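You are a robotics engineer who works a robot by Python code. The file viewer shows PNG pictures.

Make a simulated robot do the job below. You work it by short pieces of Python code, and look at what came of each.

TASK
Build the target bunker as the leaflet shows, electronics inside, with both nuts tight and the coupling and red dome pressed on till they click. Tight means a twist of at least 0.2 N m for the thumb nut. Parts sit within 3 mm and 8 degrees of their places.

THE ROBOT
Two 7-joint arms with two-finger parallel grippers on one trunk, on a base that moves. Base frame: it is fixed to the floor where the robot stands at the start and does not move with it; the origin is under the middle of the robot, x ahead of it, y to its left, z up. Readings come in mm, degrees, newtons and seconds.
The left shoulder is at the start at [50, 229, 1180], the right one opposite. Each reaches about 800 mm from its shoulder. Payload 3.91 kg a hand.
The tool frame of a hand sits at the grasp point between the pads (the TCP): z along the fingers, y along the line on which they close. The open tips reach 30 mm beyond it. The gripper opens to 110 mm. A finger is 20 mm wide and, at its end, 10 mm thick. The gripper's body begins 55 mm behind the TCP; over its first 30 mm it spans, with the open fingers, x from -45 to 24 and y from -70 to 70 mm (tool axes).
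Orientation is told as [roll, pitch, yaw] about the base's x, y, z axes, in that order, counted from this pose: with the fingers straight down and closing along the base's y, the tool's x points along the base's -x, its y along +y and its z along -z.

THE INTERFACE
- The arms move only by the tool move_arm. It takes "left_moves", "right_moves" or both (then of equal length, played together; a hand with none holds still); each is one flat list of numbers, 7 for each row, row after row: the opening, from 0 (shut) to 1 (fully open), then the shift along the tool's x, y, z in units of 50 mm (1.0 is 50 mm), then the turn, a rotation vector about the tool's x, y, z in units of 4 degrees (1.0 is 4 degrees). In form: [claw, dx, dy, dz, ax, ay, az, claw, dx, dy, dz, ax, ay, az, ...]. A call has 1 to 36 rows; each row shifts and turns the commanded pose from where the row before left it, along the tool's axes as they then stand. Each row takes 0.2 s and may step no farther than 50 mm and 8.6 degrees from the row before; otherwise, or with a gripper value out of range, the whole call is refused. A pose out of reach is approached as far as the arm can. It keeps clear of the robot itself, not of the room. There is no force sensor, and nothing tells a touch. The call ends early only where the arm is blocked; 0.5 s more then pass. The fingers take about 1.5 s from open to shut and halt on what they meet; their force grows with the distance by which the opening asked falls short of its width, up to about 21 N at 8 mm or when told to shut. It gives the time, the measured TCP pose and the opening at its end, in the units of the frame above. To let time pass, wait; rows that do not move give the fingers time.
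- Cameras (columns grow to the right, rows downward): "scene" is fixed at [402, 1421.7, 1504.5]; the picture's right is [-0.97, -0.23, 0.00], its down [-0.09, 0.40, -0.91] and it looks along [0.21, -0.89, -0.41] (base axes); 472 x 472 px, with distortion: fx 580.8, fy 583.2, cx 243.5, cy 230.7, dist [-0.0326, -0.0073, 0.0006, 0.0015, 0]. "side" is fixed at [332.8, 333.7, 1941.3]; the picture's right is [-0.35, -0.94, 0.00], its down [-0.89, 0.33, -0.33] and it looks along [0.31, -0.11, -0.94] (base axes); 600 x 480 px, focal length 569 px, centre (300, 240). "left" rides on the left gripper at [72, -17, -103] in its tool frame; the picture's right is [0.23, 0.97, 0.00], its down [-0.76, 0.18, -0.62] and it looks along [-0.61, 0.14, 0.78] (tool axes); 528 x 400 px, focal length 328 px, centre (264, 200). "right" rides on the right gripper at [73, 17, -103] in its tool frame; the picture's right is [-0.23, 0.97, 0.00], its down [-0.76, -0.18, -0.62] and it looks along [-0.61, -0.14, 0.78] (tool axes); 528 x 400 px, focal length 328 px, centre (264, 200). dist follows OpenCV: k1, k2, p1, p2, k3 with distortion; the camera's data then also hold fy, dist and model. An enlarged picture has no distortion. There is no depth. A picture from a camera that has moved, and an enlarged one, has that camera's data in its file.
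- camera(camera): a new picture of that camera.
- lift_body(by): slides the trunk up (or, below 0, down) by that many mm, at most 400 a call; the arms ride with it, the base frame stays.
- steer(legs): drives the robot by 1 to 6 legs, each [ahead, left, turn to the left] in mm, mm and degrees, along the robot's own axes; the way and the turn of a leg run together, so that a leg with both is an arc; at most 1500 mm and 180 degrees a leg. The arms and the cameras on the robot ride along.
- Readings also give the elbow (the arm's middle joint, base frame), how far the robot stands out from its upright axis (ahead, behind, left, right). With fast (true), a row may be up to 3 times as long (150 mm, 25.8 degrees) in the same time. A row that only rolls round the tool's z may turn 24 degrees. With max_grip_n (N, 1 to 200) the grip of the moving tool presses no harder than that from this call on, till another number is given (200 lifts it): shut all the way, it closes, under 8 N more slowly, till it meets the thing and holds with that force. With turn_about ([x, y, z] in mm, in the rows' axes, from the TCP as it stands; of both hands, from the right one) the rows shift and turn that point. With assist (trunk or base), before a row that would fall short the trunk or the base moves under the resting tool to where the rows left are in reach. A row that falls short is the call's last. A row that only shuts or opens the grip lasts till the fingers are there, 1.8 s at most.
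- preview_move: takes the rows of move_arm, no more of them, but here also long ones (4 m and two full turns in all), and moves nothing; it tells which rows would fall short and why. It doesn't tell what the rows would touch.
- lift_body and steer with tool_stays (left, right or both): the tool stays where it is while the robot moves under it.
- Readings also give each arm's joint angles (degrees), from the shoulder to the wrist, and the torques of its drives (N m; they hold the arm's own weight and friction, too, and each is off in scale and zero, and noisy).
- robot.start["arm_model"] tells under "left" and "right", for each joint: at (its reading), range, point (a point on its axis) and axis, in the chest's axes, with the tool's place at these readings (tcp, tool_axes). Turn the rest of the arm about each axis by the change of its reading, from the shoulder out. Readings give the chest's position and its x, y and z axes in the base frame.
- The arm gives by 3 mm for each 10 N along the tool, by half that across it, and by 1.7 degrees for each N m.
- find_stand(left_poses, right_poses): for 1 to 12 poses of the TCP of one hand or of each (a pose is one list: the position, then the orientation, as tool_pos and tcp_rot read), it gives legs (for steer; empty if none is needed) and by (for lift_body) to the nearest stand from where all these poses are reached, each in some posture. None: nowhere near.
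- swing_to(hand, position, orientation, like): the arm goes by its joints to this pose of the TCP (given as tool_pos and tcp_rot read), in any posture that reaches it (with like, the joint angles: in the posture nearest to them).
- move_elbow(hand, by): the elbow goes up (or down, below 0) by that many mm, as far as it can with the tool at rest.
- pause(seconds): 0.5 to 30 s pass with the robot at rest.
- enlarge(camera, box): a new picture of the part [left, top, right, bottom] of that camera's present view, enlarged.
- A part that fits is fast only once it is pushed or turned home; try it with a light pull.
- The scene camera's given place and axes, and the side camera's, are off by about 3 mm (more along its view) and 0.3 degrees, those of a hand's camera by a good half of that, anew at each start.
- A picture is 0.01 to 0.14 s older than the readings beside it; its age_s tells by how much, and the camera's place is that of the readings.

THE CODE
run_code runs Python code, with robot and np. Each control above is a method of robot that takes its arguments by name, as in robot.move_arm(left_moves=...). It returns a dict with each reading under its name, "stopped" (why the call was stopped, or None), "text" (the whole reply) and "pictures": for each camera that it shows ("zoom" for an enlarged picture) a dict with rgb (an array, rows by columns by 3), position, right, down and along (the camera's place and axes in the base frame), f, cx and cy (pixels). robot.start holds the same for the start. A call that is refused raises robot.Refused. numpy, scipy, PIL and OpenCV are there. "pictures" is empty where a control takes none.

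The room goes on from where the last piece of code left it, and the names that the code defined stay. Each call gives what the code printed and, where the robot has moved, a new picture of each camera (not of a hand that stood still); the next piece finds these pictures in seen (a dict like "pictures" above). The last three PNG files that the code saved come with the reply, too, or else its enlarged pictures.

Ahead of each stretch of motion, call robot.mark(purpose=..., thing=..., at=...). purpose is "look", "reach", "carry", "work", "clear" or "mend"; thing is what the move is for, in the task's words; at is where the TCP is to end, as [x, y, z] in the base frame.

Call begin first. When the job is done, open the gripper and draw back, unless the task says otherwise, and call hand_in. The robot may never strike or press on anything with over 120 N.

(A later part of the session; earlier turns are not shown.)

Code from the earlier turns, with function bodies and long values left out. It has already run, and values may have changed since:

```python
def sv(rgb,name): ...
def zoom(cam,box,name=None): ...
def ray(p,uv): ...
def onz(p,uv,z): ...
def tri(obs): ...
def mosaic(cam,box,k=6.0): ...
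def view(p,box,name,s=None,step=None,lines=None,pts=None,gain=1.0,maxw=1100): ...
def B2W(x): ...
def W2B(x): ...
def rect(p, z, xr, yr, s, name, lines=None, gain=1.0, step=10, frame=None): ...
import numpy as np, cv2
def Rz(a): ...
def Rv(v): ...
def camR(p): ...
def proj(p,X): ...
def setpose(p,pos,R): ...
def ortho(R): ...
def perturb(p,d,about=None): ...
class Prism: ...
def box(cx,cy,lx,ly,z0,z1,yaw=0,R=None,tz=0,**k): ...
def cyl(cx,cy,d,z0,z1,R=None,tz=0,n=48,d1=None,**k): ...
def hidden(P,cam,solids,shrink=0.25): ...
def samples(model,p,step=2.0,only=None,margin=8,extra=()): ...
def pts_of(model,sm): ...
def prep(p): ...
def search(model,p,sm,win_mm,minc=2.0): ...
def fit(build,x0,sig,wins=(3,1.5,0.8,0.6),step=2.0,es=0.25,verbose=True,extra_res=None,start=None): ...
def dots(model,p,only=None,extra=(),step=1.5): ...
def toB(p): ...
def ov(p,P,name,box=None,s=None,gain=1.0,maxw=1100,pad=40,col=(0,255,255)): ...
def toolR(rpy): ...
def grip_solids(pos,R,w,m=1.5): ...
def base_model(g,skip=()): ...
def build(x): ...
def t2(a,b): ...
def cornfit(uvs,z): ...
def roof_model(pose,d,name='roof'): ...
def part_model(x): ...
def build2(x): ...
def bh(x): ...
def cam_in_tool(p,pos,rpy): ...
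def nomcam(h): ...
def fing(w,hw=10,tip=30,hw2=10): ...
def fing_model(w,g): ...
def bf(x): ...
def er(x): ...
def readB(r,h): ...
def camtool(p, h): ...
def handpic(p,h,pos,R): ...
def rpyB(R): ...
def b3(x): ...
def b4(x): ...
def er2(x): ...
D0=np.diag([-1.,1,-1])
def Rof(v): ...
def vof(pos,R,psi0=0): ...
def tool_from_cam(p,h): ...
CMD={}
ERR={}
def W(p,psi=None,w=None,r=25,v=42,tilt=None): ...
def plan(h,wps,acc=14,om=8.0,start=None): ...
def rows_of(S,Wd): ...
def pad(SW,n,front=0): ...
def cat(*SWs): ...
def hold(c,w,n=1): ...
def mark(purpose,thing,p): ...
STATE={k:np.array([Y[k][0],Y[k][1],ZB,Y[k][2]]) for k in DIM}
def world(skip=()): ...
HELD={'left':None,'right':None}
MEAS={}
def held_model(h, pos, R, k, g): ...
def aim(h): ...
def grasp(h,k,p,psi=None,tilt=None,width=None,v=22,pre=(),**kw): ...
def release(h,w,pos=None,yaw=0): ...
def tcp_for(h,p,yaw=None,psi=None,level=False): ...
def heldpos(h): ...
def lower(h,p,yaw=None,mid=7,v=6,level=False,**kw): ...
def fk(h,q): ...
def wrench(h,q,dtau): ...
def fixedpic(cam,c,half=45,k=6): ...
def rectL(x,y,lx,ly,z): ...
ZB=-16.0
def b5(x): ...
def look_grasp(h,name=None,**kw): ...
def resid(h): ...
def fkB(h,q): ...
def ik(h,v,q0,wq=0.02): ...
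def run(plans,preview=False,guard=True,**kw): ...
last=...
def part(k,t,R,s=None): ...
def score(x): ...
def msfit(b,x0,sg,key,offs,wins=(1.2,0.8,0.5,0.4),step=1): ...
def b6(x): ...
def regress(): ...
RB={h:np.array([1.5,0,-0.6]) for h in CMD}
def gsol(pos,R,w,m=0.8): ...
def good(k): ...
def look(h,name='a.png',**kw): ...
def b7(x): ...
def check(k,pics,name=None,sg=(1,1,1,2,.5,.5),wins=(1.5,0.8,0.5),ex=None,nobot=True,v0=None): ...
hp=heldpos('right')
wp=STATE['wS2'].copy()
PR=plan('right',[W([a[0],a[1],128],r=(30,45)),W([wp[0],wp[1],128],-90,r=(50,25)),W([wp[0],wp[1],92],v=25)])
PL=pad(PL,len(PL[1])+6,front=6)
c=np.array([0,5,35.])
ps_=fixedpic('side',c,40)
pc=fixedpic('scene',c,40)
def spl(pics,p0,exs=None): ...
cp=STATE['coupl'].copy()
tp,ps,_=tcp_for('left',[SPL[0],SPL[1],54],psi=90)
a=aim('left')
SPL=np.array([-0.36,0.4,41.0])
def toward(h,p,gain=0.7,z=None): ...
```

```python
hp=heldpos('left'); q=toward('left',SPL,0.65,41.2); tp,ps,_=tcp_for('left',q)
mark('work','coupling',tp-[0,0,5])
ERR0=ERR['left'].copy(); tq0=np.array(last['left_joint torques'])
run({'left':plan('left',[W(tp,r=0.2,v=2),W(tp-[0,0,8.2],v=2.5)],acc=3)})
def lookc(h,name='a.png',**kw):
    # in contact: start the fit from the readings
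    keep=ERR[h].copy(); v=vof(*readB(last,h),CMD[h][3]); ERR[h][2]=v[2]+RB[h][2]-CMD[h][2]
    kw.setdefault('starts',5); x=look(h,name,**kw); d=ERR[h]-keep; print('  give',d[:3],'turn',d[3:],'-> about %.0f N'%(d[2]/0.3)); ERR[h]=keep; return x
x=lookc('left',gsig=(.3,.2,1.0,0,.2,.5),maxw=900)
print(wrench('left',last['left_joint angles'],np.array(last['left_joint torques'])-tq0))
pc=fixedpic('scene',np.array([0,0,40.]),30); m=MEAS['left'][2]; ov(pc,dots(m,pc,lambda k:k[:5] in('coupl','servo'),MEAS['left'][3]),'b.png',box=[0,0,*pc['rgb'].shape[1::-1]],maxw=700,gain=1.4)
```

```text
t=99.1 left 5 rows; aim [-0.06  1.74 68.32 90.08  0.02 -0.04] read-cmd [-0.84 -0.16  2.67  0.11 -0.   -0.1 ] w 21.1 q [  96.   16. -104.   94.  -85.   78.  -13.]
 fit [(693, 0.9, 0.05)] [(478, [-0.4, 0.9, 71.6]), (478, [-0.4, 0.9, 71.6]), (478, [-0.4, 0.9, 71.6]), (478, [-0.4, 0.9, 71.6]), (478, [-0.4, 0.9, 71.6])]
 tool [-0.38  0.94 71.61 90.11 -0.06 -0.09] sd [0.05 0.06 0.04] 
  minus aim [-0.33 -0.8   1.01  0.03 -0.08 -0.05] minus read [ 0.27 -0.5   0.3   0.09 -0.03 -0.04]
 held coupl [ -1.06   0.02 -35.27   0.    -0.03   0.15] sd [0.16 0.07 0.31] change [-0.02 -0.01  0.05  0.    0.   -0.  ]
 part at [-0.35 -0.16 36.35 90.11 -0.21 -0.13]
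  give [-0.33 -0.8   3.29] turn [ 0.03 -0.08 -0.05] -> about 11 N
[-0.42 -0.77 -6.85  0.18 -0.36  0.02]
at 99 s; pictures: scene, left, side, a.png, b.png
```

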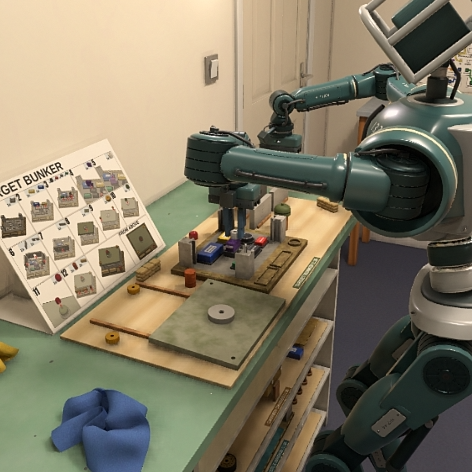

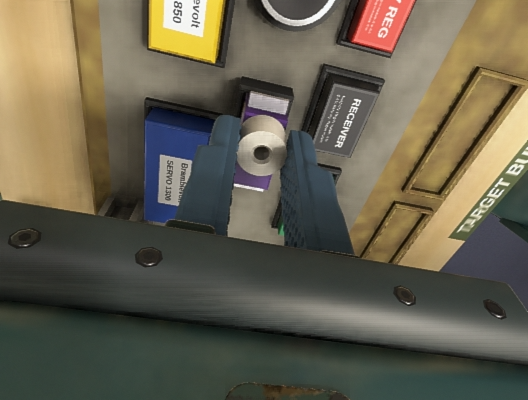

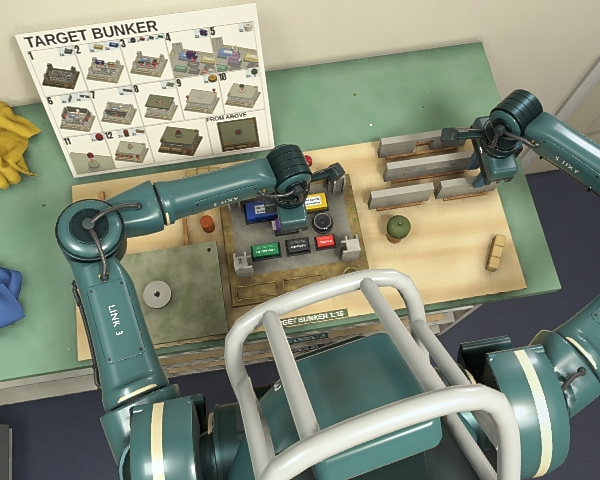

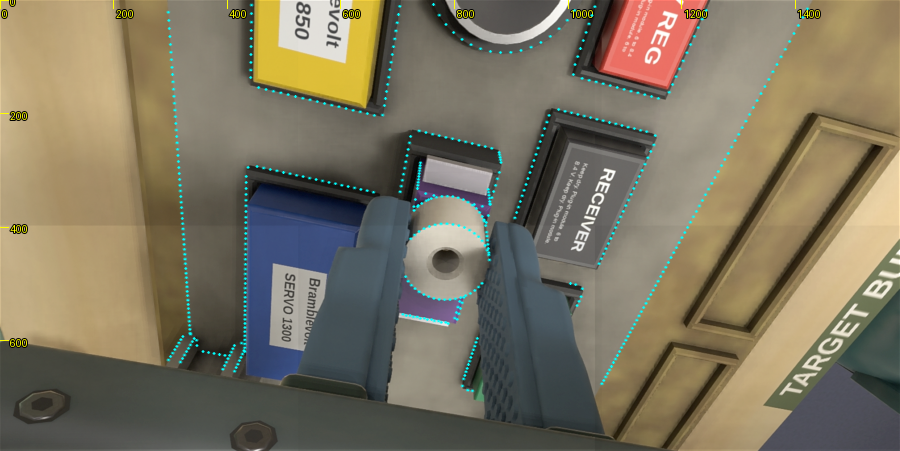

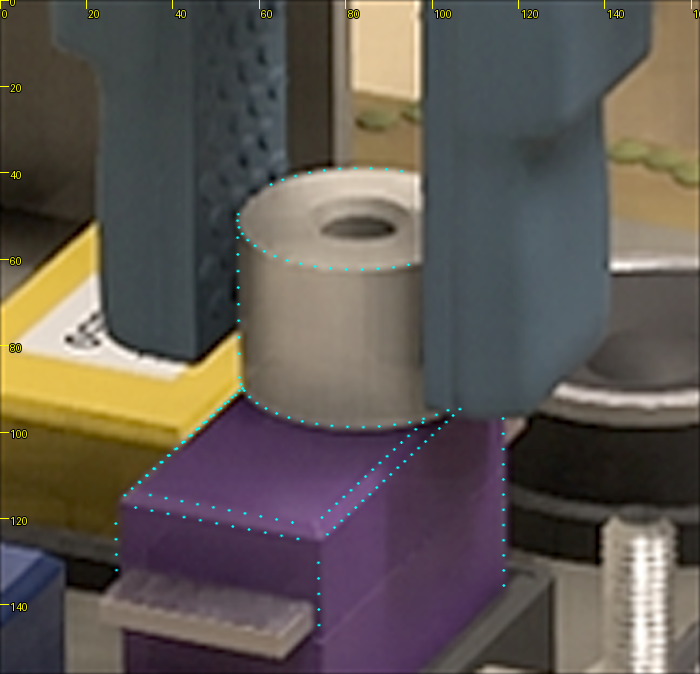

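```python
a=aim('left')
run({'left':plan('left',[W(a[:3]-[0,0,7],v=2.5)],acc=3)})
x=lookc('left',gsig=(.3,.2,1.5,0,.2,.5),maxw=900,name=None)
print(wrench('left',last['left_joint angles'],np.array(last['left_joint torques'])-tq0))
pc=fixedpic('scene',np.array([0,0,40.]),30); m=MEAS['left'][2]; ov(pc,dots(m,pc,lambda k:k[:5] in('coupl','servo'),MEAS['left'][3]),'b.png',box=[0,0,*pc['rgb'].shape[1::-1]],maxw=700,gain=1.4)
print(last['text'])
```

```text
t=100.2 left 4 rows; aim [-0.06  1.74 61.32 90.08  0.02 -0.04] read-cmd [-0.82 -0.26  8.17  0.21 -0.3  -0.2 ] w 21.4 q [  96.   16. -104.   93.  -85.   77.  -14.]
 fit [(672, 0.9, 0.041)] [(468, [-0.3, 0.7, 69.4]), (468, [-0.3, 0.7, 69.4]), (468, [-0.3, 0.7, 69.4]), (468, [-0.3, 0.7, 69.4]), (468, [-0.3, 0.7, 69.4])]
 tool [-0.32  0.68 69.42 90.1  -0.36 -0.22] sd [0.05 0.06 0.04] 
  minus aim [-0.26 -1.05  0.32  0.02 -0.38 -0.19] minus read [-0.35 -1.14  0.28  0.02 -0.03 -0.04]
 held coupl [ -0.92   0.02 -33.18   0.    -0.01  -0.16] sd [0.16 0.07 0.31] change [ 0.14  0.    2.09  0.    0.03 -0.31]
 part at [-0.21 -0.44 36.25 90.1  -0.2  -0.23]
  give [-0.26 -1.05  8.1 ] turn [ 0.02 -0.38 -0.19] -> about 27 N
[  1.12  -0.23 -16.51   0.63  -0.62   0.02]
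time: 100.2
left_tool_pos: [707.1, 217.9, 952.4]
left_tcp_rot: [-0.2, 0.3, 79.2]
left_grip_width: 21.4
left_joint angles: [95.5, 15.6, -103.5, 93.4, -85.3, 77.4, -13.5]
left_joint torques: [6.0, -0.58, 1.01, -1.04, -0.59, -0.13, -0.05]
left_elbow: [673.7, 511.1, 1207.2]
right_tool_pos: [661.4, -141.2, 975.6]
right_tcp_rot: [0.2, 0.0, -100.8]
right_grip_width: 26.3
right_joint angles: [106.0, 62.8, -113.5, 98.3, -84.1, 79.8, -56.4]
right_joint torques: [11.06, -1.58, 6.73, -0.36, 0.2, -0.01, 0.08]
right_elbow: [384.8, -240.9, 1215.4]
left joints allow a turn about the tool's z of: [150.0, -210.0]
trunk travel left (down, up): [-400.0, 103.0]
robot x, y, heading: [273.7, 289.9, -10.6]
stands out: [517.0, 295.0, 354.0, 564.0]
chest position: [272.6, 287.9, 1179.3]
chest axes: [[0.983, -0.1838, 0.0014], [0.1838, 0.983, 0.0], [-0.0013, 0.0003, 1.0]]
at 100 s; pictures: scene, side, b.png
```

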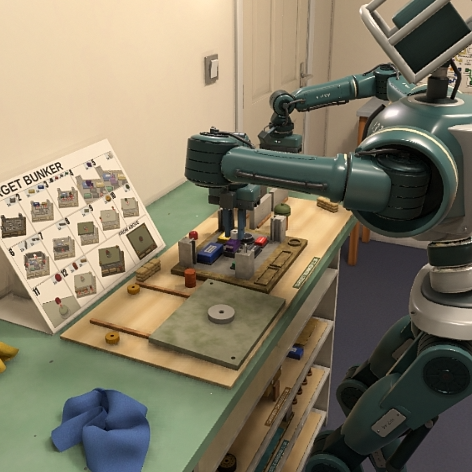

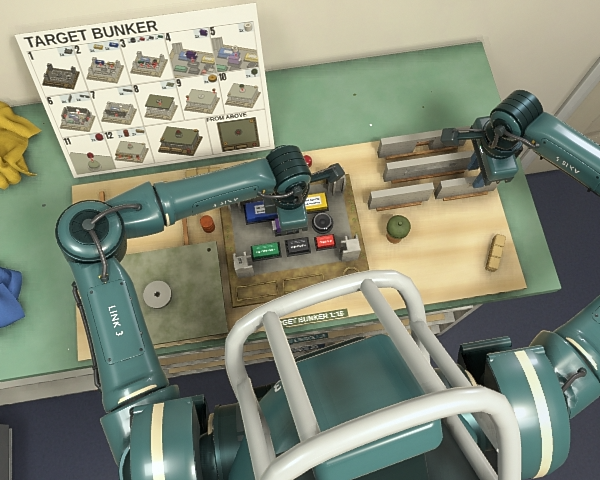

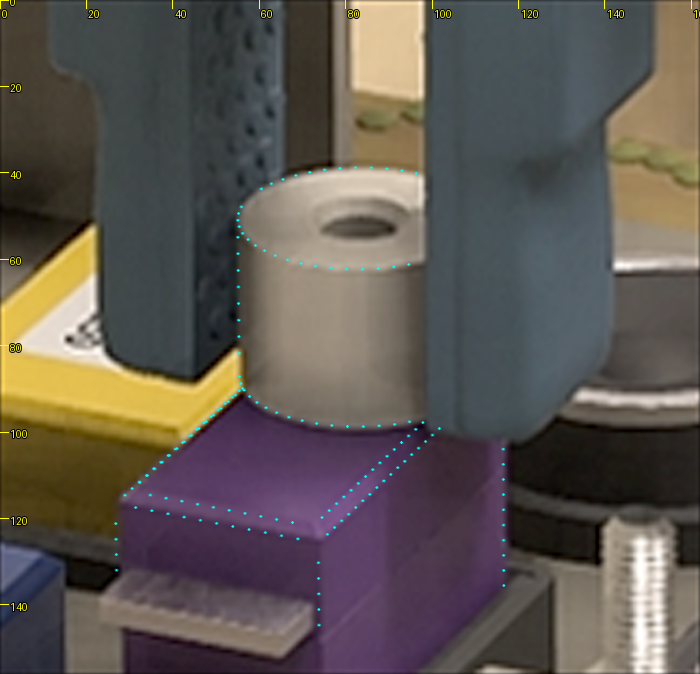

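```python
a=aim('left'); PRE=a.copy()
run({'left':plan('left',[W(a[:3]+[-0.1,-0.5,8.1+3.2],v=4)],acc=4)})
x=look('left',gsig=(.3,.2,1.0,0,.2,.5),name=None,only=lambda k:good(k) and k[:5]!='servo')
pc=fixedpic('scene',np.array([0,5,30.]),35); ex=MEAS['left'][3]
v=check('servo',[pc,MEAS['left'][1]],'b.png',ex=[ex,ex],v0=[-0.3,10,2,0,0,0],sg=(1,1,2,1,2,2),wins=(2.5,1.5,.8,.5))
print(wrench('left',last['left_joint angles'],np.array(last['left_joint torques'])-tq0))
view(pc,None,'a.png',maxw=700,gain=1.4)
```

```text
t=101.4 left 4 rows; aim [-0.16  1.24 72.62 90.08  0.02 -0.04] read-cmd [-0.86  0.42 -0.23  0.11 -0.1   0.  ] w 21.1 q [  96.   16. -103.   94.  -85.   78.  -13.]
 fit [(626, 0.92, 0.038)] [(462, [-0.2, 0.6, 73.0]), (462, [-0.2, 0.6, 73.0]), (462, [-0.2, 0.6, 73.0])]
 tool [-0.15  0.65 73.05 90.08 -0.05 -0.06] sd [0.07 0.06 0.04] 
  minus aim [ 0.   -0.59  0.43 -0.   -0.07 -0.02] minus read [ 0.47 -0.93  0.78  0.05 -0.02 -0.03]
 held coupl [ -0.9    0.02 -33.07   0.     0.02  -0.32] sd [0.16 0.07 0.3 ] change [ 0.02 -0.01  0.11  0.    0.03 -0.16]
 part at [-0.14 -0.28 39.98 90.08  0.27 -0.04]
fit (n,inlier,med): [(215, 0.76, 0.056), (196, 0.61, 0.143)]
 check servo [-0.2  10.27  3.75  0.    0.65  0.1 ] sd [0.09 0.12 0.05 0.08 0.17 0.16]
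[-2.38  4.47  1.67 -0.9  -0.25 -0.02]
at 101 s; pictures: scene, left, side, b.png, a.png
```

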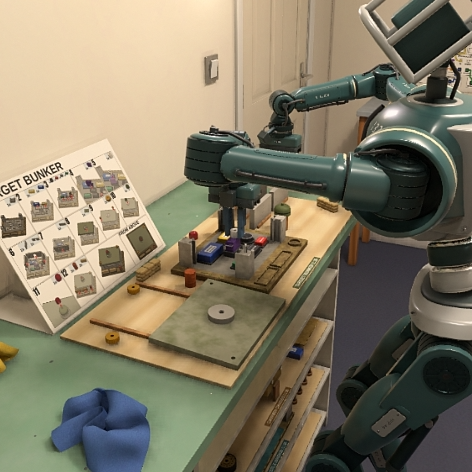

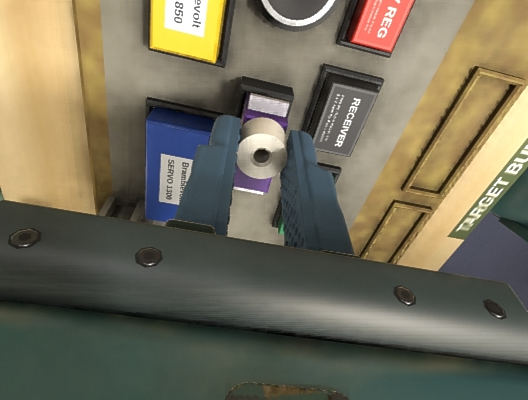

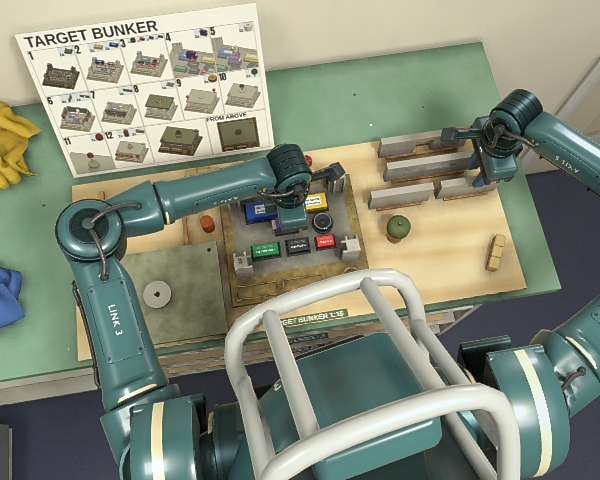

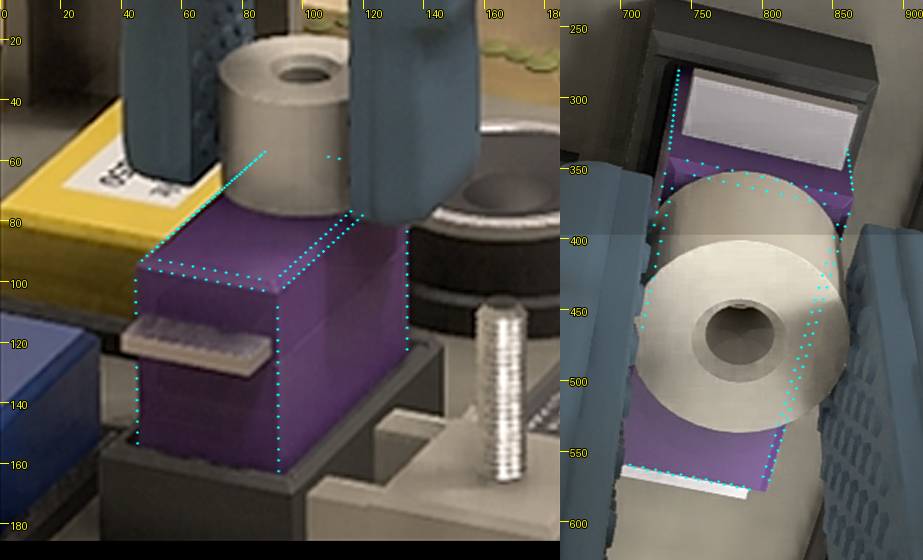

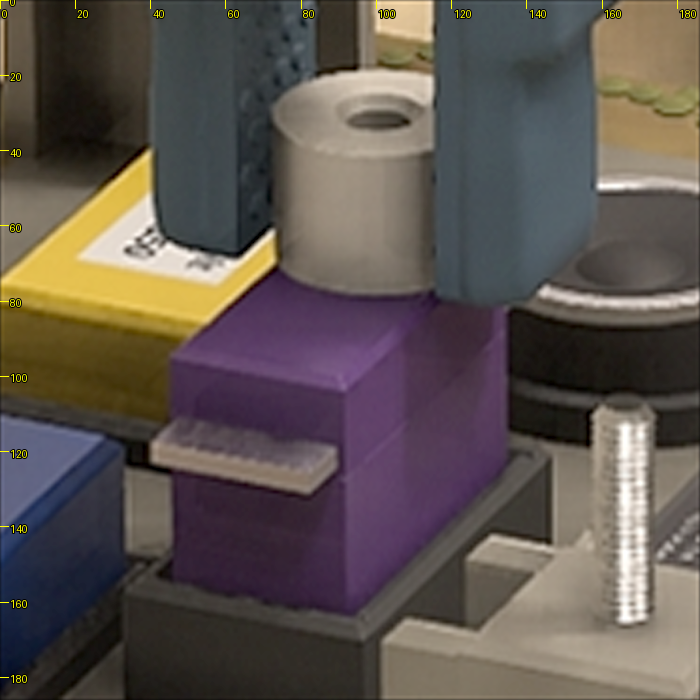

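```python
hp=heldpos('left'); tp,ps,_=tcp_for('left',[hp[0]+0.1,hp[1]+0.2,35.4])
run({'left':plan('left',[W(tp,v=2.5)],acc=3)})
x=lookc('left',gsig=(.3,.2,.5,0,.2,.5),name=None,only=lambda k:good(k) and k[:5]!='servo',starts=3)
```

```text
t=102.0 left 3 rows; aim [-0.05  0.85 68.47 90.08 -0.05 -0.06] read-cmd [-0.16 -0.24  1.85  0.11 -0.2   0.  ] w 21.1 q [  96.   16. -104.   94.  -85.   78.  -13.]
 fit [(616, 0.92, 0.04)] [(446, [-0.1, 0.7, 69.5]), (446, [-0.1, 0.7, 69.5]), (446, [-0.1, 0.7, 69.5])]
 tool [-0.13  0.75 69.52 90.11 -0.11 -0.04] sd [0.07 0.06 0.04] 
  minus aim [-0.08 -0.1   0.02  0.04 -0.06  0.02] minus read [-0.16  0.19  0.08  0.07  0.04 -0.02]
 held coupl [ -0.89   0.02 -33.06   0.     0.04  -0.39] sd [0.15 0.07 0.27] change [ 0.01  0.01  0.01  0.    0.02 -0.07]
 part at [-0.13 -0.21 36.46 90.11  0.28 -0.  ]
  give [-0.08 -0.1   1.05] turn [ 0.04 -0.06  0.02] -> about 4 N
at 102 s; pictures: scene, left, side, 791_zoom.png, 792_zoom.png, 793_zoom.png
```

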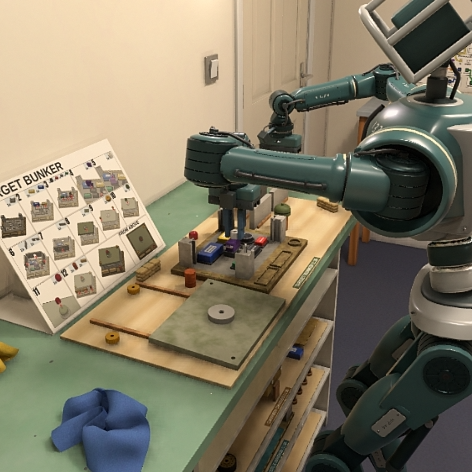

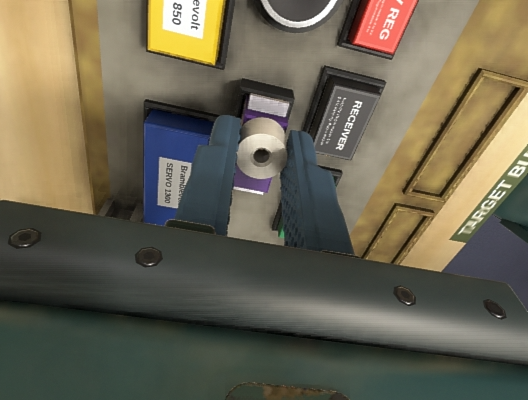

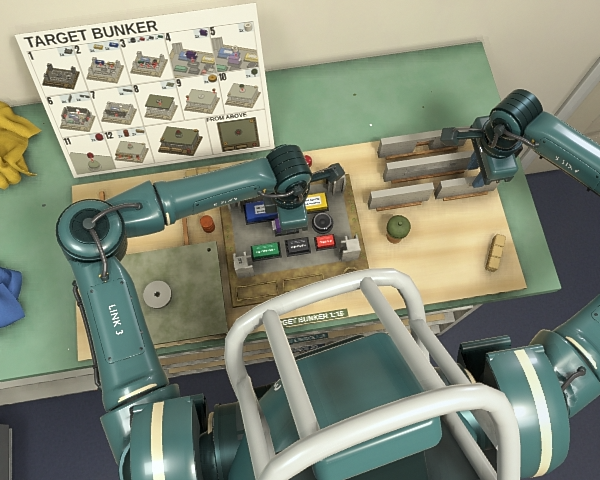

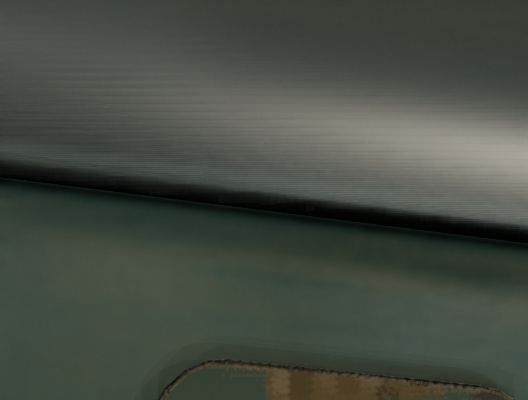

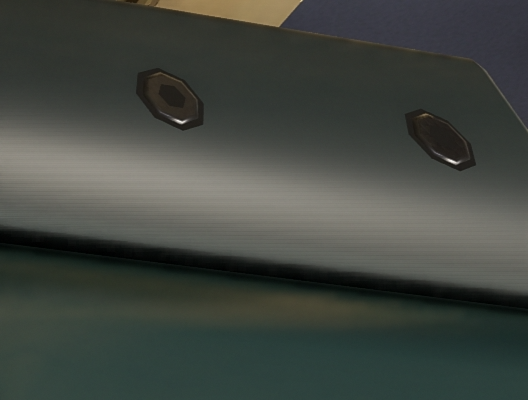

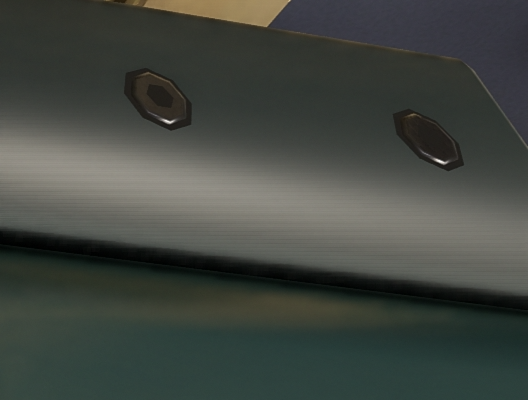

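```python
_look2=look
def look(h,name='a.png',**kw):
    kw.setdefault('box',(0,0,524,262)); return _look2(h,name,**kw)
mark('clear','coupling',[-95,340,140])
run({'left':release('left',34,pos=[-0.13,-0.2,36.3])})
a=aim('left')
run({'left':plan('left',[W([a[0],a[1],135],r=(30,50)),W([-95,340,140],90,w=66)])})
x=look('right',free=['wS2'],starts=3,maxw=900)
c=np.array([0,5,35.]); ps_=fixedpic('side',c,40); pc=fixedpic('scene',c,40)
v=check('coupl',[ps_,pc],'b.png',sg=(1,1,1,0,.5,.5)); STATE['coupl'][:3]=v[:3]; v=check('servo',[ps_,pc]); STATE['servo']=v[:4]
```

```text
t=102.6 left 1 rows; aim [-0.05  0.85 68.47 90.08 -0.05 -0.06] read-cmd [-1.24 -0.44  0.65  0.11 -0.2  -0.1 ] w 34.2 q [  96.   16. -104.   94.  -85.   78.  -13.]
t=105.6 left 13 rows; aim [-95.   340.   140.    90.    -0.05  -0.06] read-cmd [-2.12  0.42  0.52  0.29 -0.1  -0.3 ] w 65.8 q [ 106.   83. -101.  124.  -85.   93.  -49.]
 fit [(722, 0.83, 0.044)] [(468, [24.3, -360.6, 92.3]), (468, [24.3, -360.6, 92.3]), (468, [24.3, -360.6, 92.3])]
 tool [  24.32 -360.61   92.33  -90.     -0.02   -0.13] sd [0.04 0.14 0.07] 
  minus aim [-0.84 -0.26  0.33  0.    0.02 -0.09] minus read [ 0.12 -0.76 -0.22 -0.15 -0.05 -0.03]
  wS2 [  25.1  -360.02  -16.     -0.09] change [-0.07  0.33  0.   -0.07]
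fit (n,inlier,med): [(98, 0.93, 0.045), (98, 0.1, 0.538)]
 check coupl [-0.07 -0.12 36.15 90.08 -0.03  0.06] sd [0.09 0.06 0.15 0.   0.28 0.3 ]
fit (n,inlier,med): [(185, 0.81, 0.083), (194, 0.45, 0.09)]
 check servo [ 0.14  9.94  2.06 -0.01 -0.1  -1.39] sd [0.11 0.11 0.09 0.13 0.2  0.19]
at 106 s; pictures: scene, left, side, a.png, b.png
```

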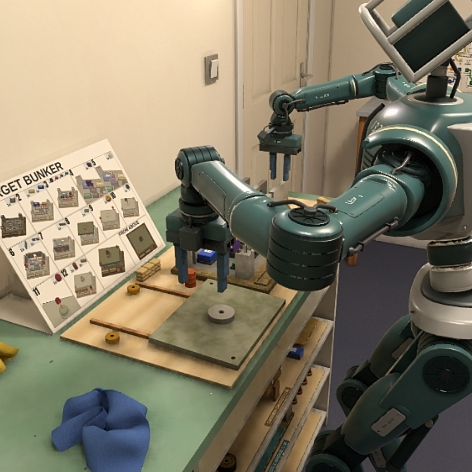

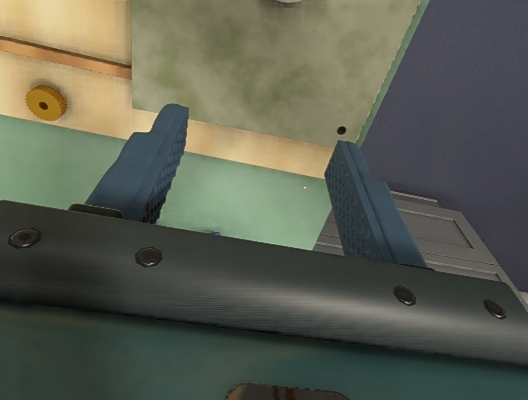

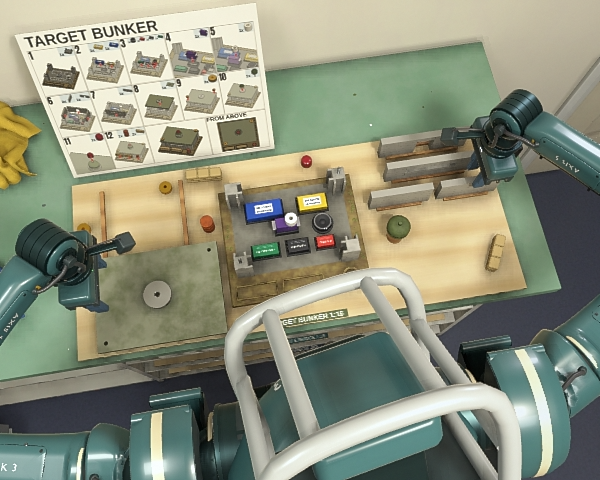

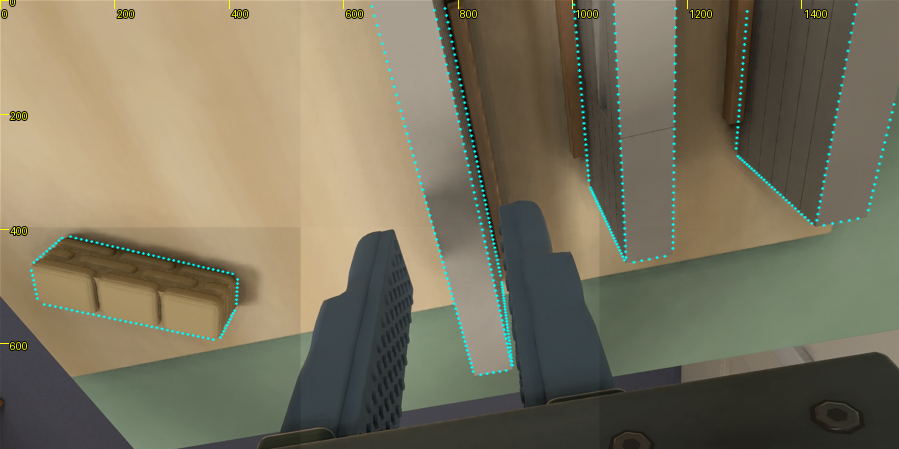

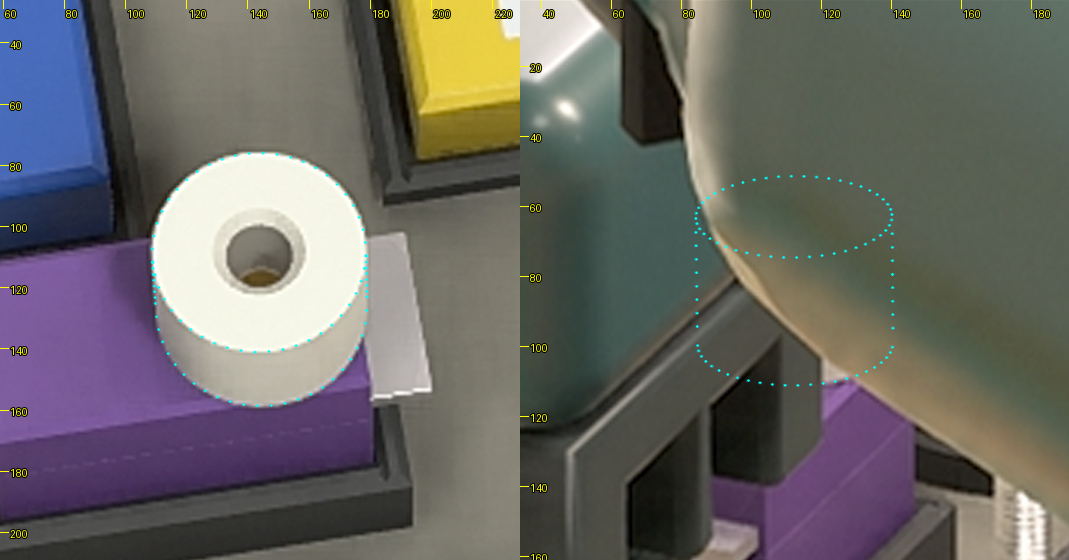

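```python
STATE['servo']=np.array([-0.07,9.9,0.1,0]); STATE['coupl']=np.array([-0.07,-0.12,36.2,0])
def pick_wall(k,y=None):
    h='right'; wp=STATE[k].copy()
    if y is not None: wp[1]=y; STATE[k][1]=y
    grasp(h,k,[wp[0],wp[1],45],wp[3]-90,width=14,v=20)
    x=look(h,'b.png',gsig=(0,.3,0,.5,.2,0),maxw=700)
    a=aim(h); A=Rof(a)@D0; g=HELD[h][1]; gs=A.T@(wp[:3]-a[:3]); g[0]=gs[0]; g[2]=gs[2]; g[4:]=vof(np.zeros(3),A.T@D0)[4:]*[0,1]+g[4:]*[1,0]; print(' g',g)
def hover_wall(k,p,yaw,psi,zc=160):
    h='right'; tp,ps,tilt=tcp_for(h,[p[0],p[1],68],yaw=yaw,psi=psi,level=True); a=aim(h)
    run({h:plan(h,[W([a[0],a[1],zc],r=(38,30)),W([tp[0],tp[1],zc],ps,r=(30,12),tilt=tilt),W(tp,v=20)],acc=12)})
pick_wall('wS2',-360.2)
mark('carry','left side wall',[0,104,61])
hover_wall('wS2',[0,104],90,0)
x=look('right',starts=5,gsig=(0,.2,0,.3,.2,0),maxw=1300)
```

```text
t=107.7 right 7 rows; aim [  25.1  -360.2    45.    -90.09   -0.02   -0.13] read-cmd [-0.36 -1.59  0.48  0.19 -0.   -0.1 ] w 14.0 q [ 100.   62. -115.   97.  -87.   74.  -56.]
 gripped wS2 w 14.0 g [ -0.02   0.   -61.    90.    -0.13   0.02]
 fit [(501, 0.86, 0.042)] [(322, [25.1, -360.6, 44.5]), (323, [25.1, -360.6, 44.5]), (322, [25.1, -360.6, 44.5])]
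 tool [  25.13 -360.6    44.53  -90.2     0.02   -0.13] sd [0.05 0.11 0.11] 
  minus aim [ 0.03 -0.4  -0.47 -0.11  0.04 -0.  ] minus read [-0.88  0.41  0.19 -0.2  -0.03 -0.08]
 held wS2 [ -0.02  -0.8  -61.    90.16  -0.64   0.02] sd [0.   0.05 0.  ] change [ 0.   -0.8   0.    0.16 -0.52  0.  ]
 part at [  24.47 -360.55  -16.47   -0.04    0.04    0.51]
 g [ -0.38  -0.8  -60.53  90.16  -0.64  -0.02]
t=112.0 right 19 rows; aim [  0.4  104.12 128.53  -0.16   0.64   0.02] read-cmd [ 0.05 -0.51  0.77  0.25 -0.02 -0.15] w 14.0 q [ 100.   -7.  -99.   71.  -77.   83. -103.]
 fit [(1639, 0.92, 0.052)] [(1180, [0.7, 103.9, 129.1]), (1178, [0.7, 103.9, 129.1]), (1178, [0.7, 103.9, 129.1]), (1180, [0.7, 103.9, 129.1]), (1178, [0.7, 103.9, 129.1])]
 tool [  0.72 103.89 129.14  -0.     0.51   0.06] sd [0.04 0.04 0.04] 
  minus aim [ 0.32 -0.23  0.61  0.16 -0.14  0.04] minus read [-0.76 -0.09  0.37 -0.1  -0.09  0.03]
 held wS2 [ -0.38  -0.22 -60.53  90.12  -0.19  -0.02] sd [0.   0.05 0.  ] change [ 0.    0.59  0.   -0.05  0.46  0.  ]
 part at [  0.27 104.21  68.62  90.12   0.32   0.04]
at 112 s; pictures: scene, right, side, b.png, a.png
```

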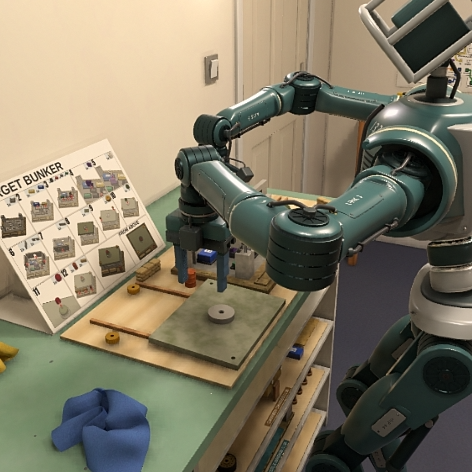

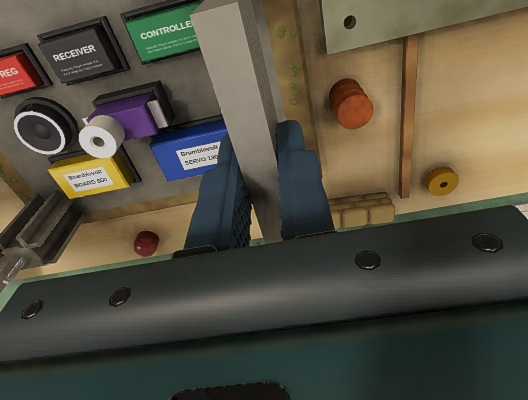

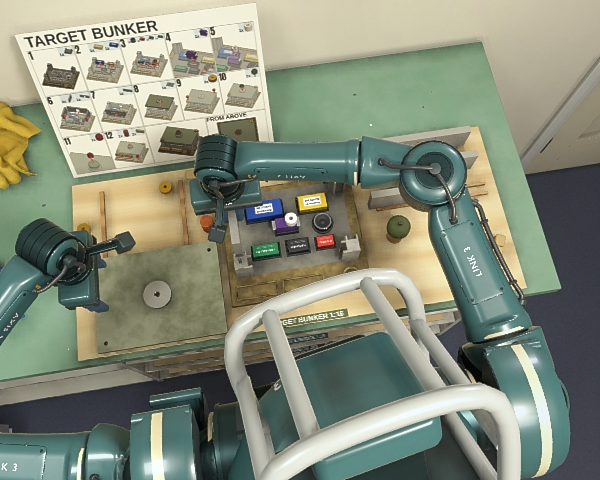

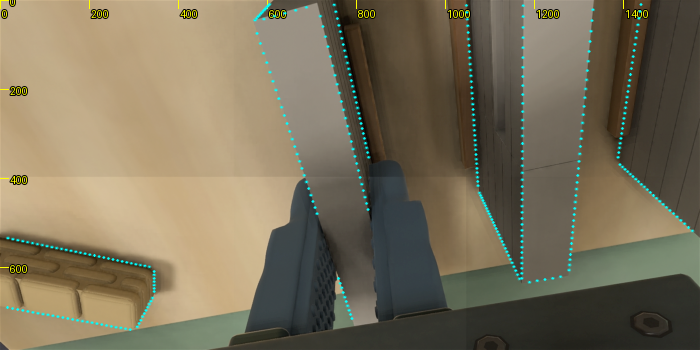

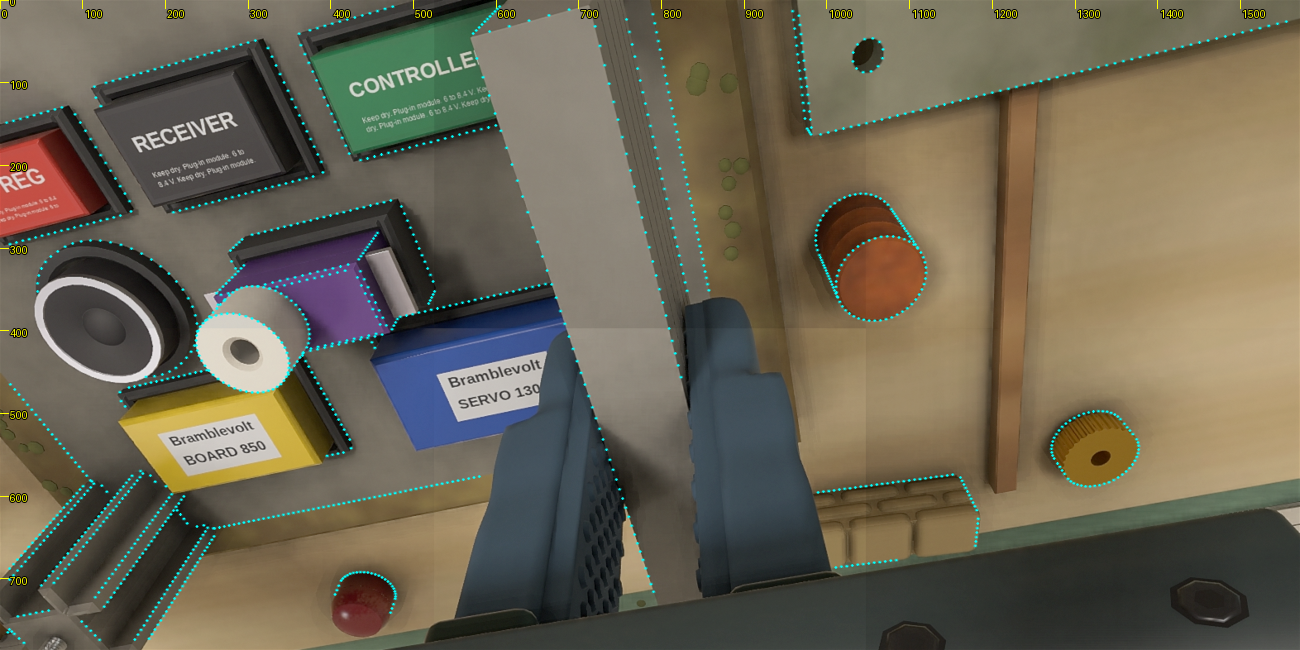

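```python
x=look('right',None,reuse=True,starts=1,gsig=(1,.2,0,.3,.2,0),wins=(1.2,.8,.5,.4))
ps_=fixedpic('side',np.array([0,104,90.]),90); m=MEAS['right'][2]; ov(ps_,dots(m,ps_,lambda k:k=='wS2' or k[:4]=='post',MEAS['right'][3]),'b.png',box=[0,0,*ps_['rgb'].shape[1::-1]],maxw=700)
def slide_wall(p,yaw,gain=0.7):
    h='right'; q=toward(h,[p[0],p[1],0],gain,0); tp,ps,tilt=tcp_for(h,[q[0],q[1],-0.8],yaw=yaw,level=True)
    run({h:plan(h,[W(tp+[0,0,63],ps,tilt=tilt,r=1,v=6),W(tp+[0,0,52],r=1,v=5),W(tp+[0,0,8],r=1,v=12),W(tp,v=6)],acc=6)})
slide_wall([0,104],90)
x=lookc('right',gsig=(.5,.2,1,.3,.2,.3),maxw=900)
```

```text
fit [(1640, 0.92, 0.049)] [(1193, [0.7, 103.9, 129.1])]
 tool [  0.72 103.89 129.14  -0.     0.51   0.06] sd [0.04 0.04 0.04] 
  minus aim [ 0. -0.  0.  0.  0.  0.] minus read [-0.76 -0.09  0.37 -0.1  -0.09  0.03]
 held wS2 [ -0.28  -0.16 -60.53  90.14  -0.13  -0.02] sd [0.05 0.05 0.  ] change [0.1  0.06 0.   0.03 0.06 0.  ]
 part at [  0.37 104.27  68.62  90.14   0.38   0.04]
t=114.1 right 10 rows; aim [  0.41 104.1   59.73  -0.14   0.13   0.02] read-cmd [-0.52  0.13  0.89  0.29  0.06 -0.11] w 14.0 q [  94.   -8. -104.   70.  -81.   77. -103.]
 fit [(961, 0.96, 0.033)] [(776, [0.4, 104.6, 60.4]), (776, [0.4, 104.6, 60.4]), (776, [0.4, 104.6, 60.4]), (776, [0.4, 104.6, 60.4]), (776, [0.4, 104.6, 60.4])]
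 tool [  0.39 104.57  60.4   -0.09   0.17   0.04] sd [0.03 0.03 0.04] 
  minus aim [-0.03  0.47  1.    0.05  0.04  0.02] minus read [ 0.29 -0.08  0.41 -0.14 -0.14 -0.04]
 held wS2 [ -0.17  -0.24 -60.94  90.1   -0.12  -0.08] sd [0.26 0.06 0.4 ] change [ 0.11 -0.08 -0.41 -0.04  0.01 -0.06]
 part at [  0.18 104.51  -0.53  90.01   0.05  -0.04]
  give [-0.03  0.47  0.68] turn [0.05 0.04 0.02] -> about 2 N
at 114 s; pictures: scene, right, side, b.png, a.png
```

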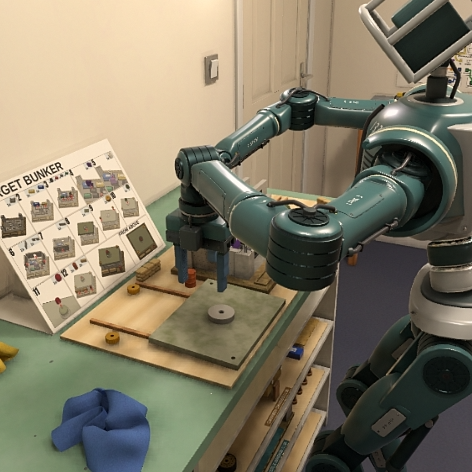

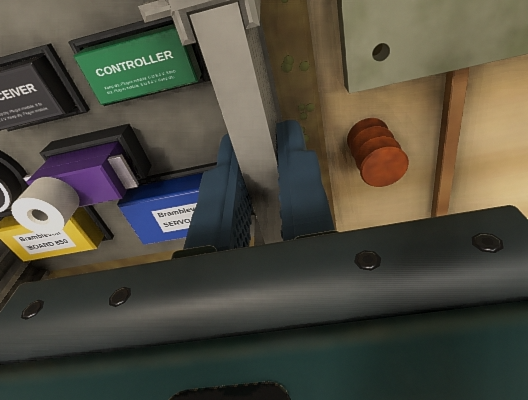

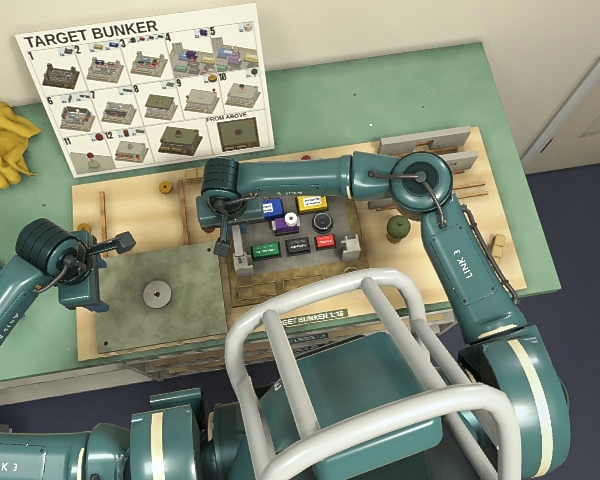

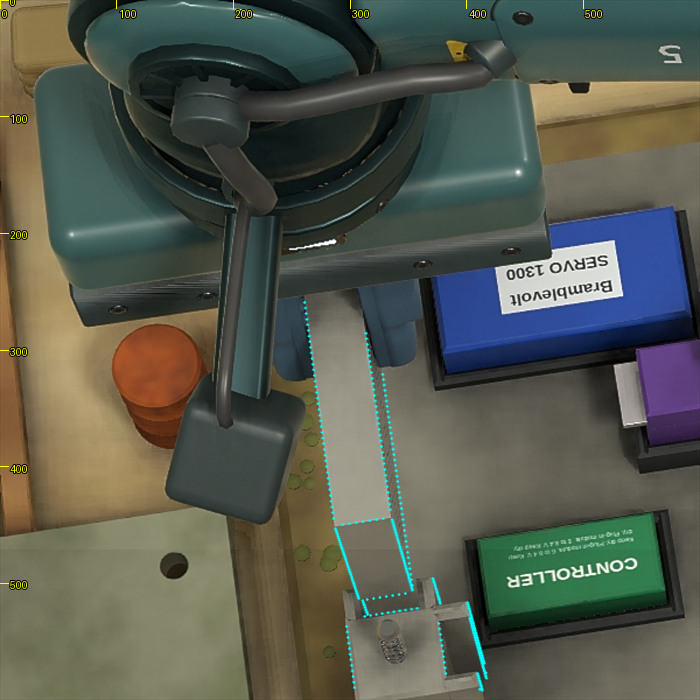

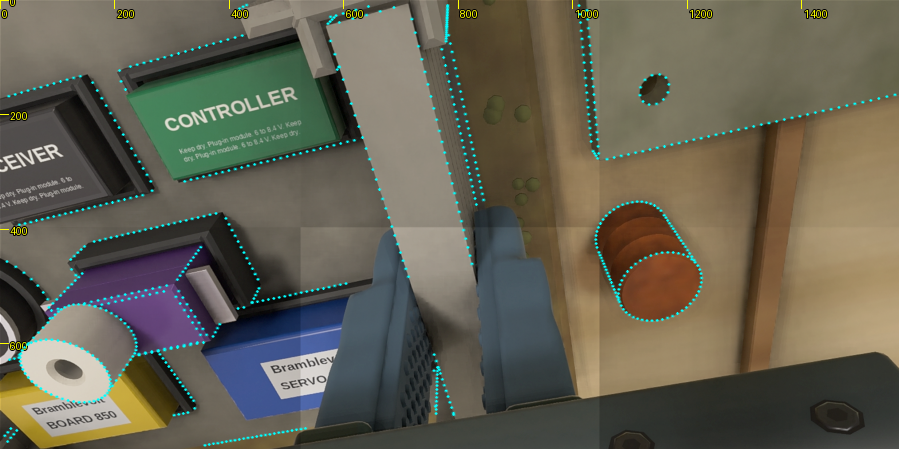

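```python
def next_wall(k,thing,prev):
    h='right'; hp=heldpos(h); mark('clear',prev,aim(h)[:3]+[0,0,65])
    kk=HELD[h][0]; run({h:release(h,26,pos=[hp[0],hp[1],0])})
    a=aim(h); wp=STATE[k].copy(); mark('reach',thing,[wp[0],wp[1],45])
    run({h:plan(h,[W([a[0],a[1],132],r=(30,40)),W([wp[0],wp[1],132],-90,r=(45,25),tilt=[0,0]),W([wp[0],wp[1],92],v=25)])})
    return look(h,free=[k],starts=3,maxw=800)
x=next_wall('wS1','right side wall','left side wall')
```

```text
t=114.8 right 1 rows; aim [  0.41 104.1   59.73  -0.14   0.13   0.02] read-cmd [ 0.16  0.26  0.69  0.29  0.06 -0.11] w 25.7 q [  94.   -8. -104.   70.  -81.   77. -103.]
t=118.7 right 17 rows; aim [  25.07 -222.13   92.    -90.      0.      0.  ] read-cmd [ 0.22 -0.13  0.42  0.04  0.08 -0.09] w 25.7 q [ 106.   45. -114.  102.  -81.   76.  -36.]
 fit [(952, 0.83, 0.043)] [(645, [25.3, -221.5, 91.8]), (644, [25.3, -221.5, 91.8]), (645, [25.3, -221.5, 91.8])]
 tool [  25.33 -221.47   91.79  -90.18    0.13   -0.13] sd [0.04 0.06 0.06] 
  minus aim [ 0.27  0.66 -0.21 -0.18  0.13 -0.13] minus read [-0.24 -0.15  0.26 -0.11 -0.02 -0.13]
  wS1 [  25.09 -222.02  -16.      0.02] change [0.02 0.11 0.   0.02]
at 119 s; pictures: scene, right, side, a.png
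```

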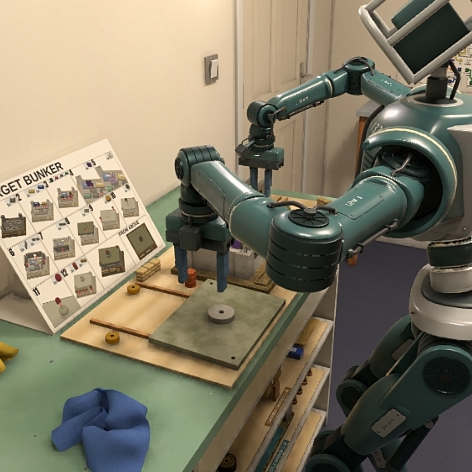

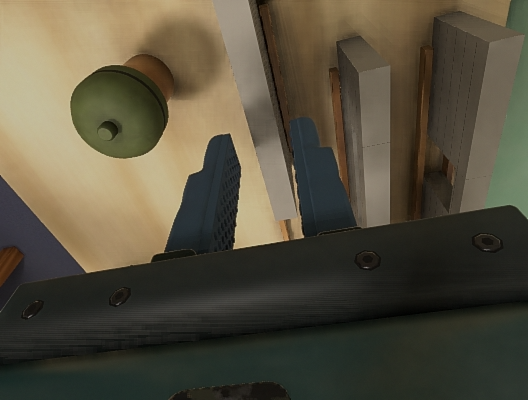

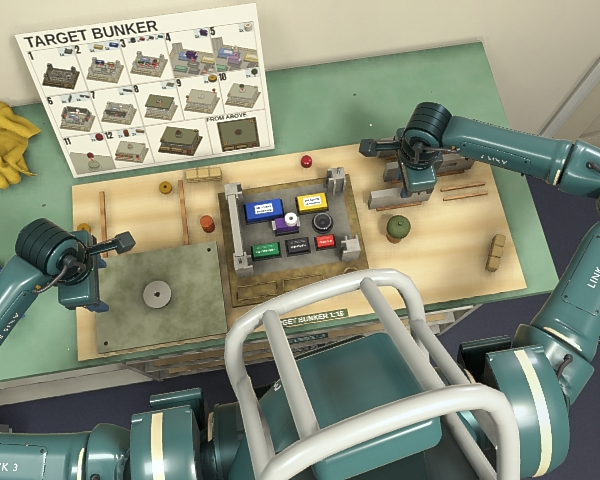

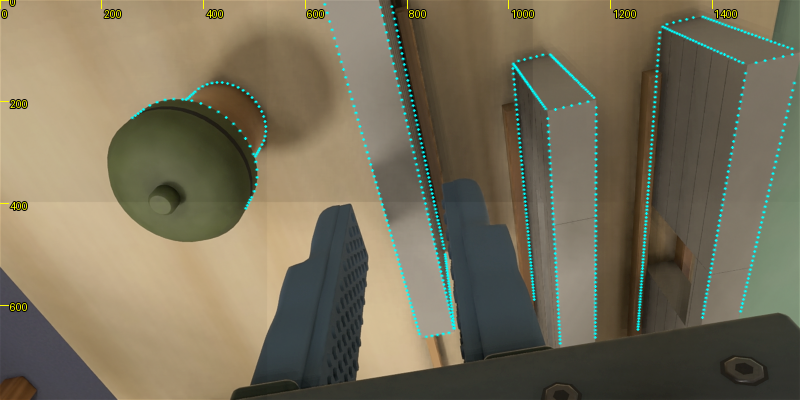

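```python
def pick_wall(k,y=None):
    h='right'; wp=STATE[k].copy()
    if y is not None: wp[1]=y; STATE[k][1]=y
    grasp(h,k,[wp[0],wp[1],45],wp[3]-90,width=14,v=20)
    g=HELD[h][1]; g[1]=-0.18; g[4]=-0.12
    x=look(h,'b.png',gsig=(0,.1,0,.3,0,0),maxw=600)
    a=aim(h); A=Rof(a)@D0; g=HELD[h][1]; gs=A.T@(wp[:3]-a[:3]); g[0]=gs[0]; g[2]=gs[2]; g[5]=vof(np.zeros(3),A.T@D0)[5]; print(' g',g)
pick_wall('wS1',-222.1)
mark('carry','right side wall',[0,-104,61])
hover_wall('wS1',[0,-104],90,0)
x=look('right',starts=5,gsig=(.5,.2,0,.3,.2,0),maxw=1100)
```

```text
t=120.6 right 7 rows; aim [  25.09 -222.1    45.    -89.98    0.13   -0.13] read-cmd [ 0.01 -0.3  -0.09 -0.15 -0.02 -0.09] w 13.5 q [ 101.   44. -116.  101.  -86.   71.  -35.]
 gripped wS1 w 13.5 g [  0.14   0.   -61.    90.    -0.13  -0.13]
 fit [(552, 0.83, 0.036)] [(365, [25.5, -222.2, 44.5]), (365, [25.5, -222.2, 44.5]), (365, [25.5, -222.2, 44.5])]
 tool [  25.45 -222.19   44.54  -90.15    0.02   -0.16] sd [0.04 0.05 0.07] 
  minus aim [ 0.37 -0.09 -0.46 -0.17 -0.1  -0.03] minus read [-0.65 -0.09  0.79 -0.08 -0.1  -0.12]
 held wS1 [  0.14  -0.27 -61.    90.1   -0.12  -0.13] sd [0.   0.04 0.  ] change [ 0.   -0.09  0.    0.1   0.    0.  ]
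 part at [  25.35 -222.3   -16.46   -0.05   -0.1    -0.04]
 g [ -0.07  -0.27 -60.54  90.1   -0.12  -0.02]
t=124.6 right 18 rows; aim [   0.09 -103.85  128.54   -0.1     0.12    0.02] read-cmd [-0.48 -0.8   0.61 -0.2  -0.11  0.03] w 13.5 q [ 104.   30. -104.  103.  -79.   81. -109.]
 fit [(1224, 0.83, 0.037)] [(857, [-0.4, -103.8, 128.3]), (859, [-0.4, -103.8, 128.3]), (859, [-0.4, -103.8, 128.3]), (859, [-0.4, -103.8, 128.3]), (859, [-0.4, -103.8, 128.3])]
 tool [  -0.44 -103.78  128.34   -0.15    0.09    0.23] sd [0.05 0.06 0.04] 
  minus aim [-0.53  0.07 -0.2  -0.05 -0.03  0.21] minus read [ 0.14 -0.04  0.09 -0.1  -0.09 -0.05]
 held wS1 [ -0.06  -0.1  -60.54  90.02  -0.01  -0.02] sd [0.05 0.05 0.  ] change [ 0.    0.18  0.   -0.08  0.11  0.  ]
 part at [  -0.75 -103.78   67.8    89.87    0.08    0.21]
at 125 s; pictures: scene, right, side, b.png, a.png
```

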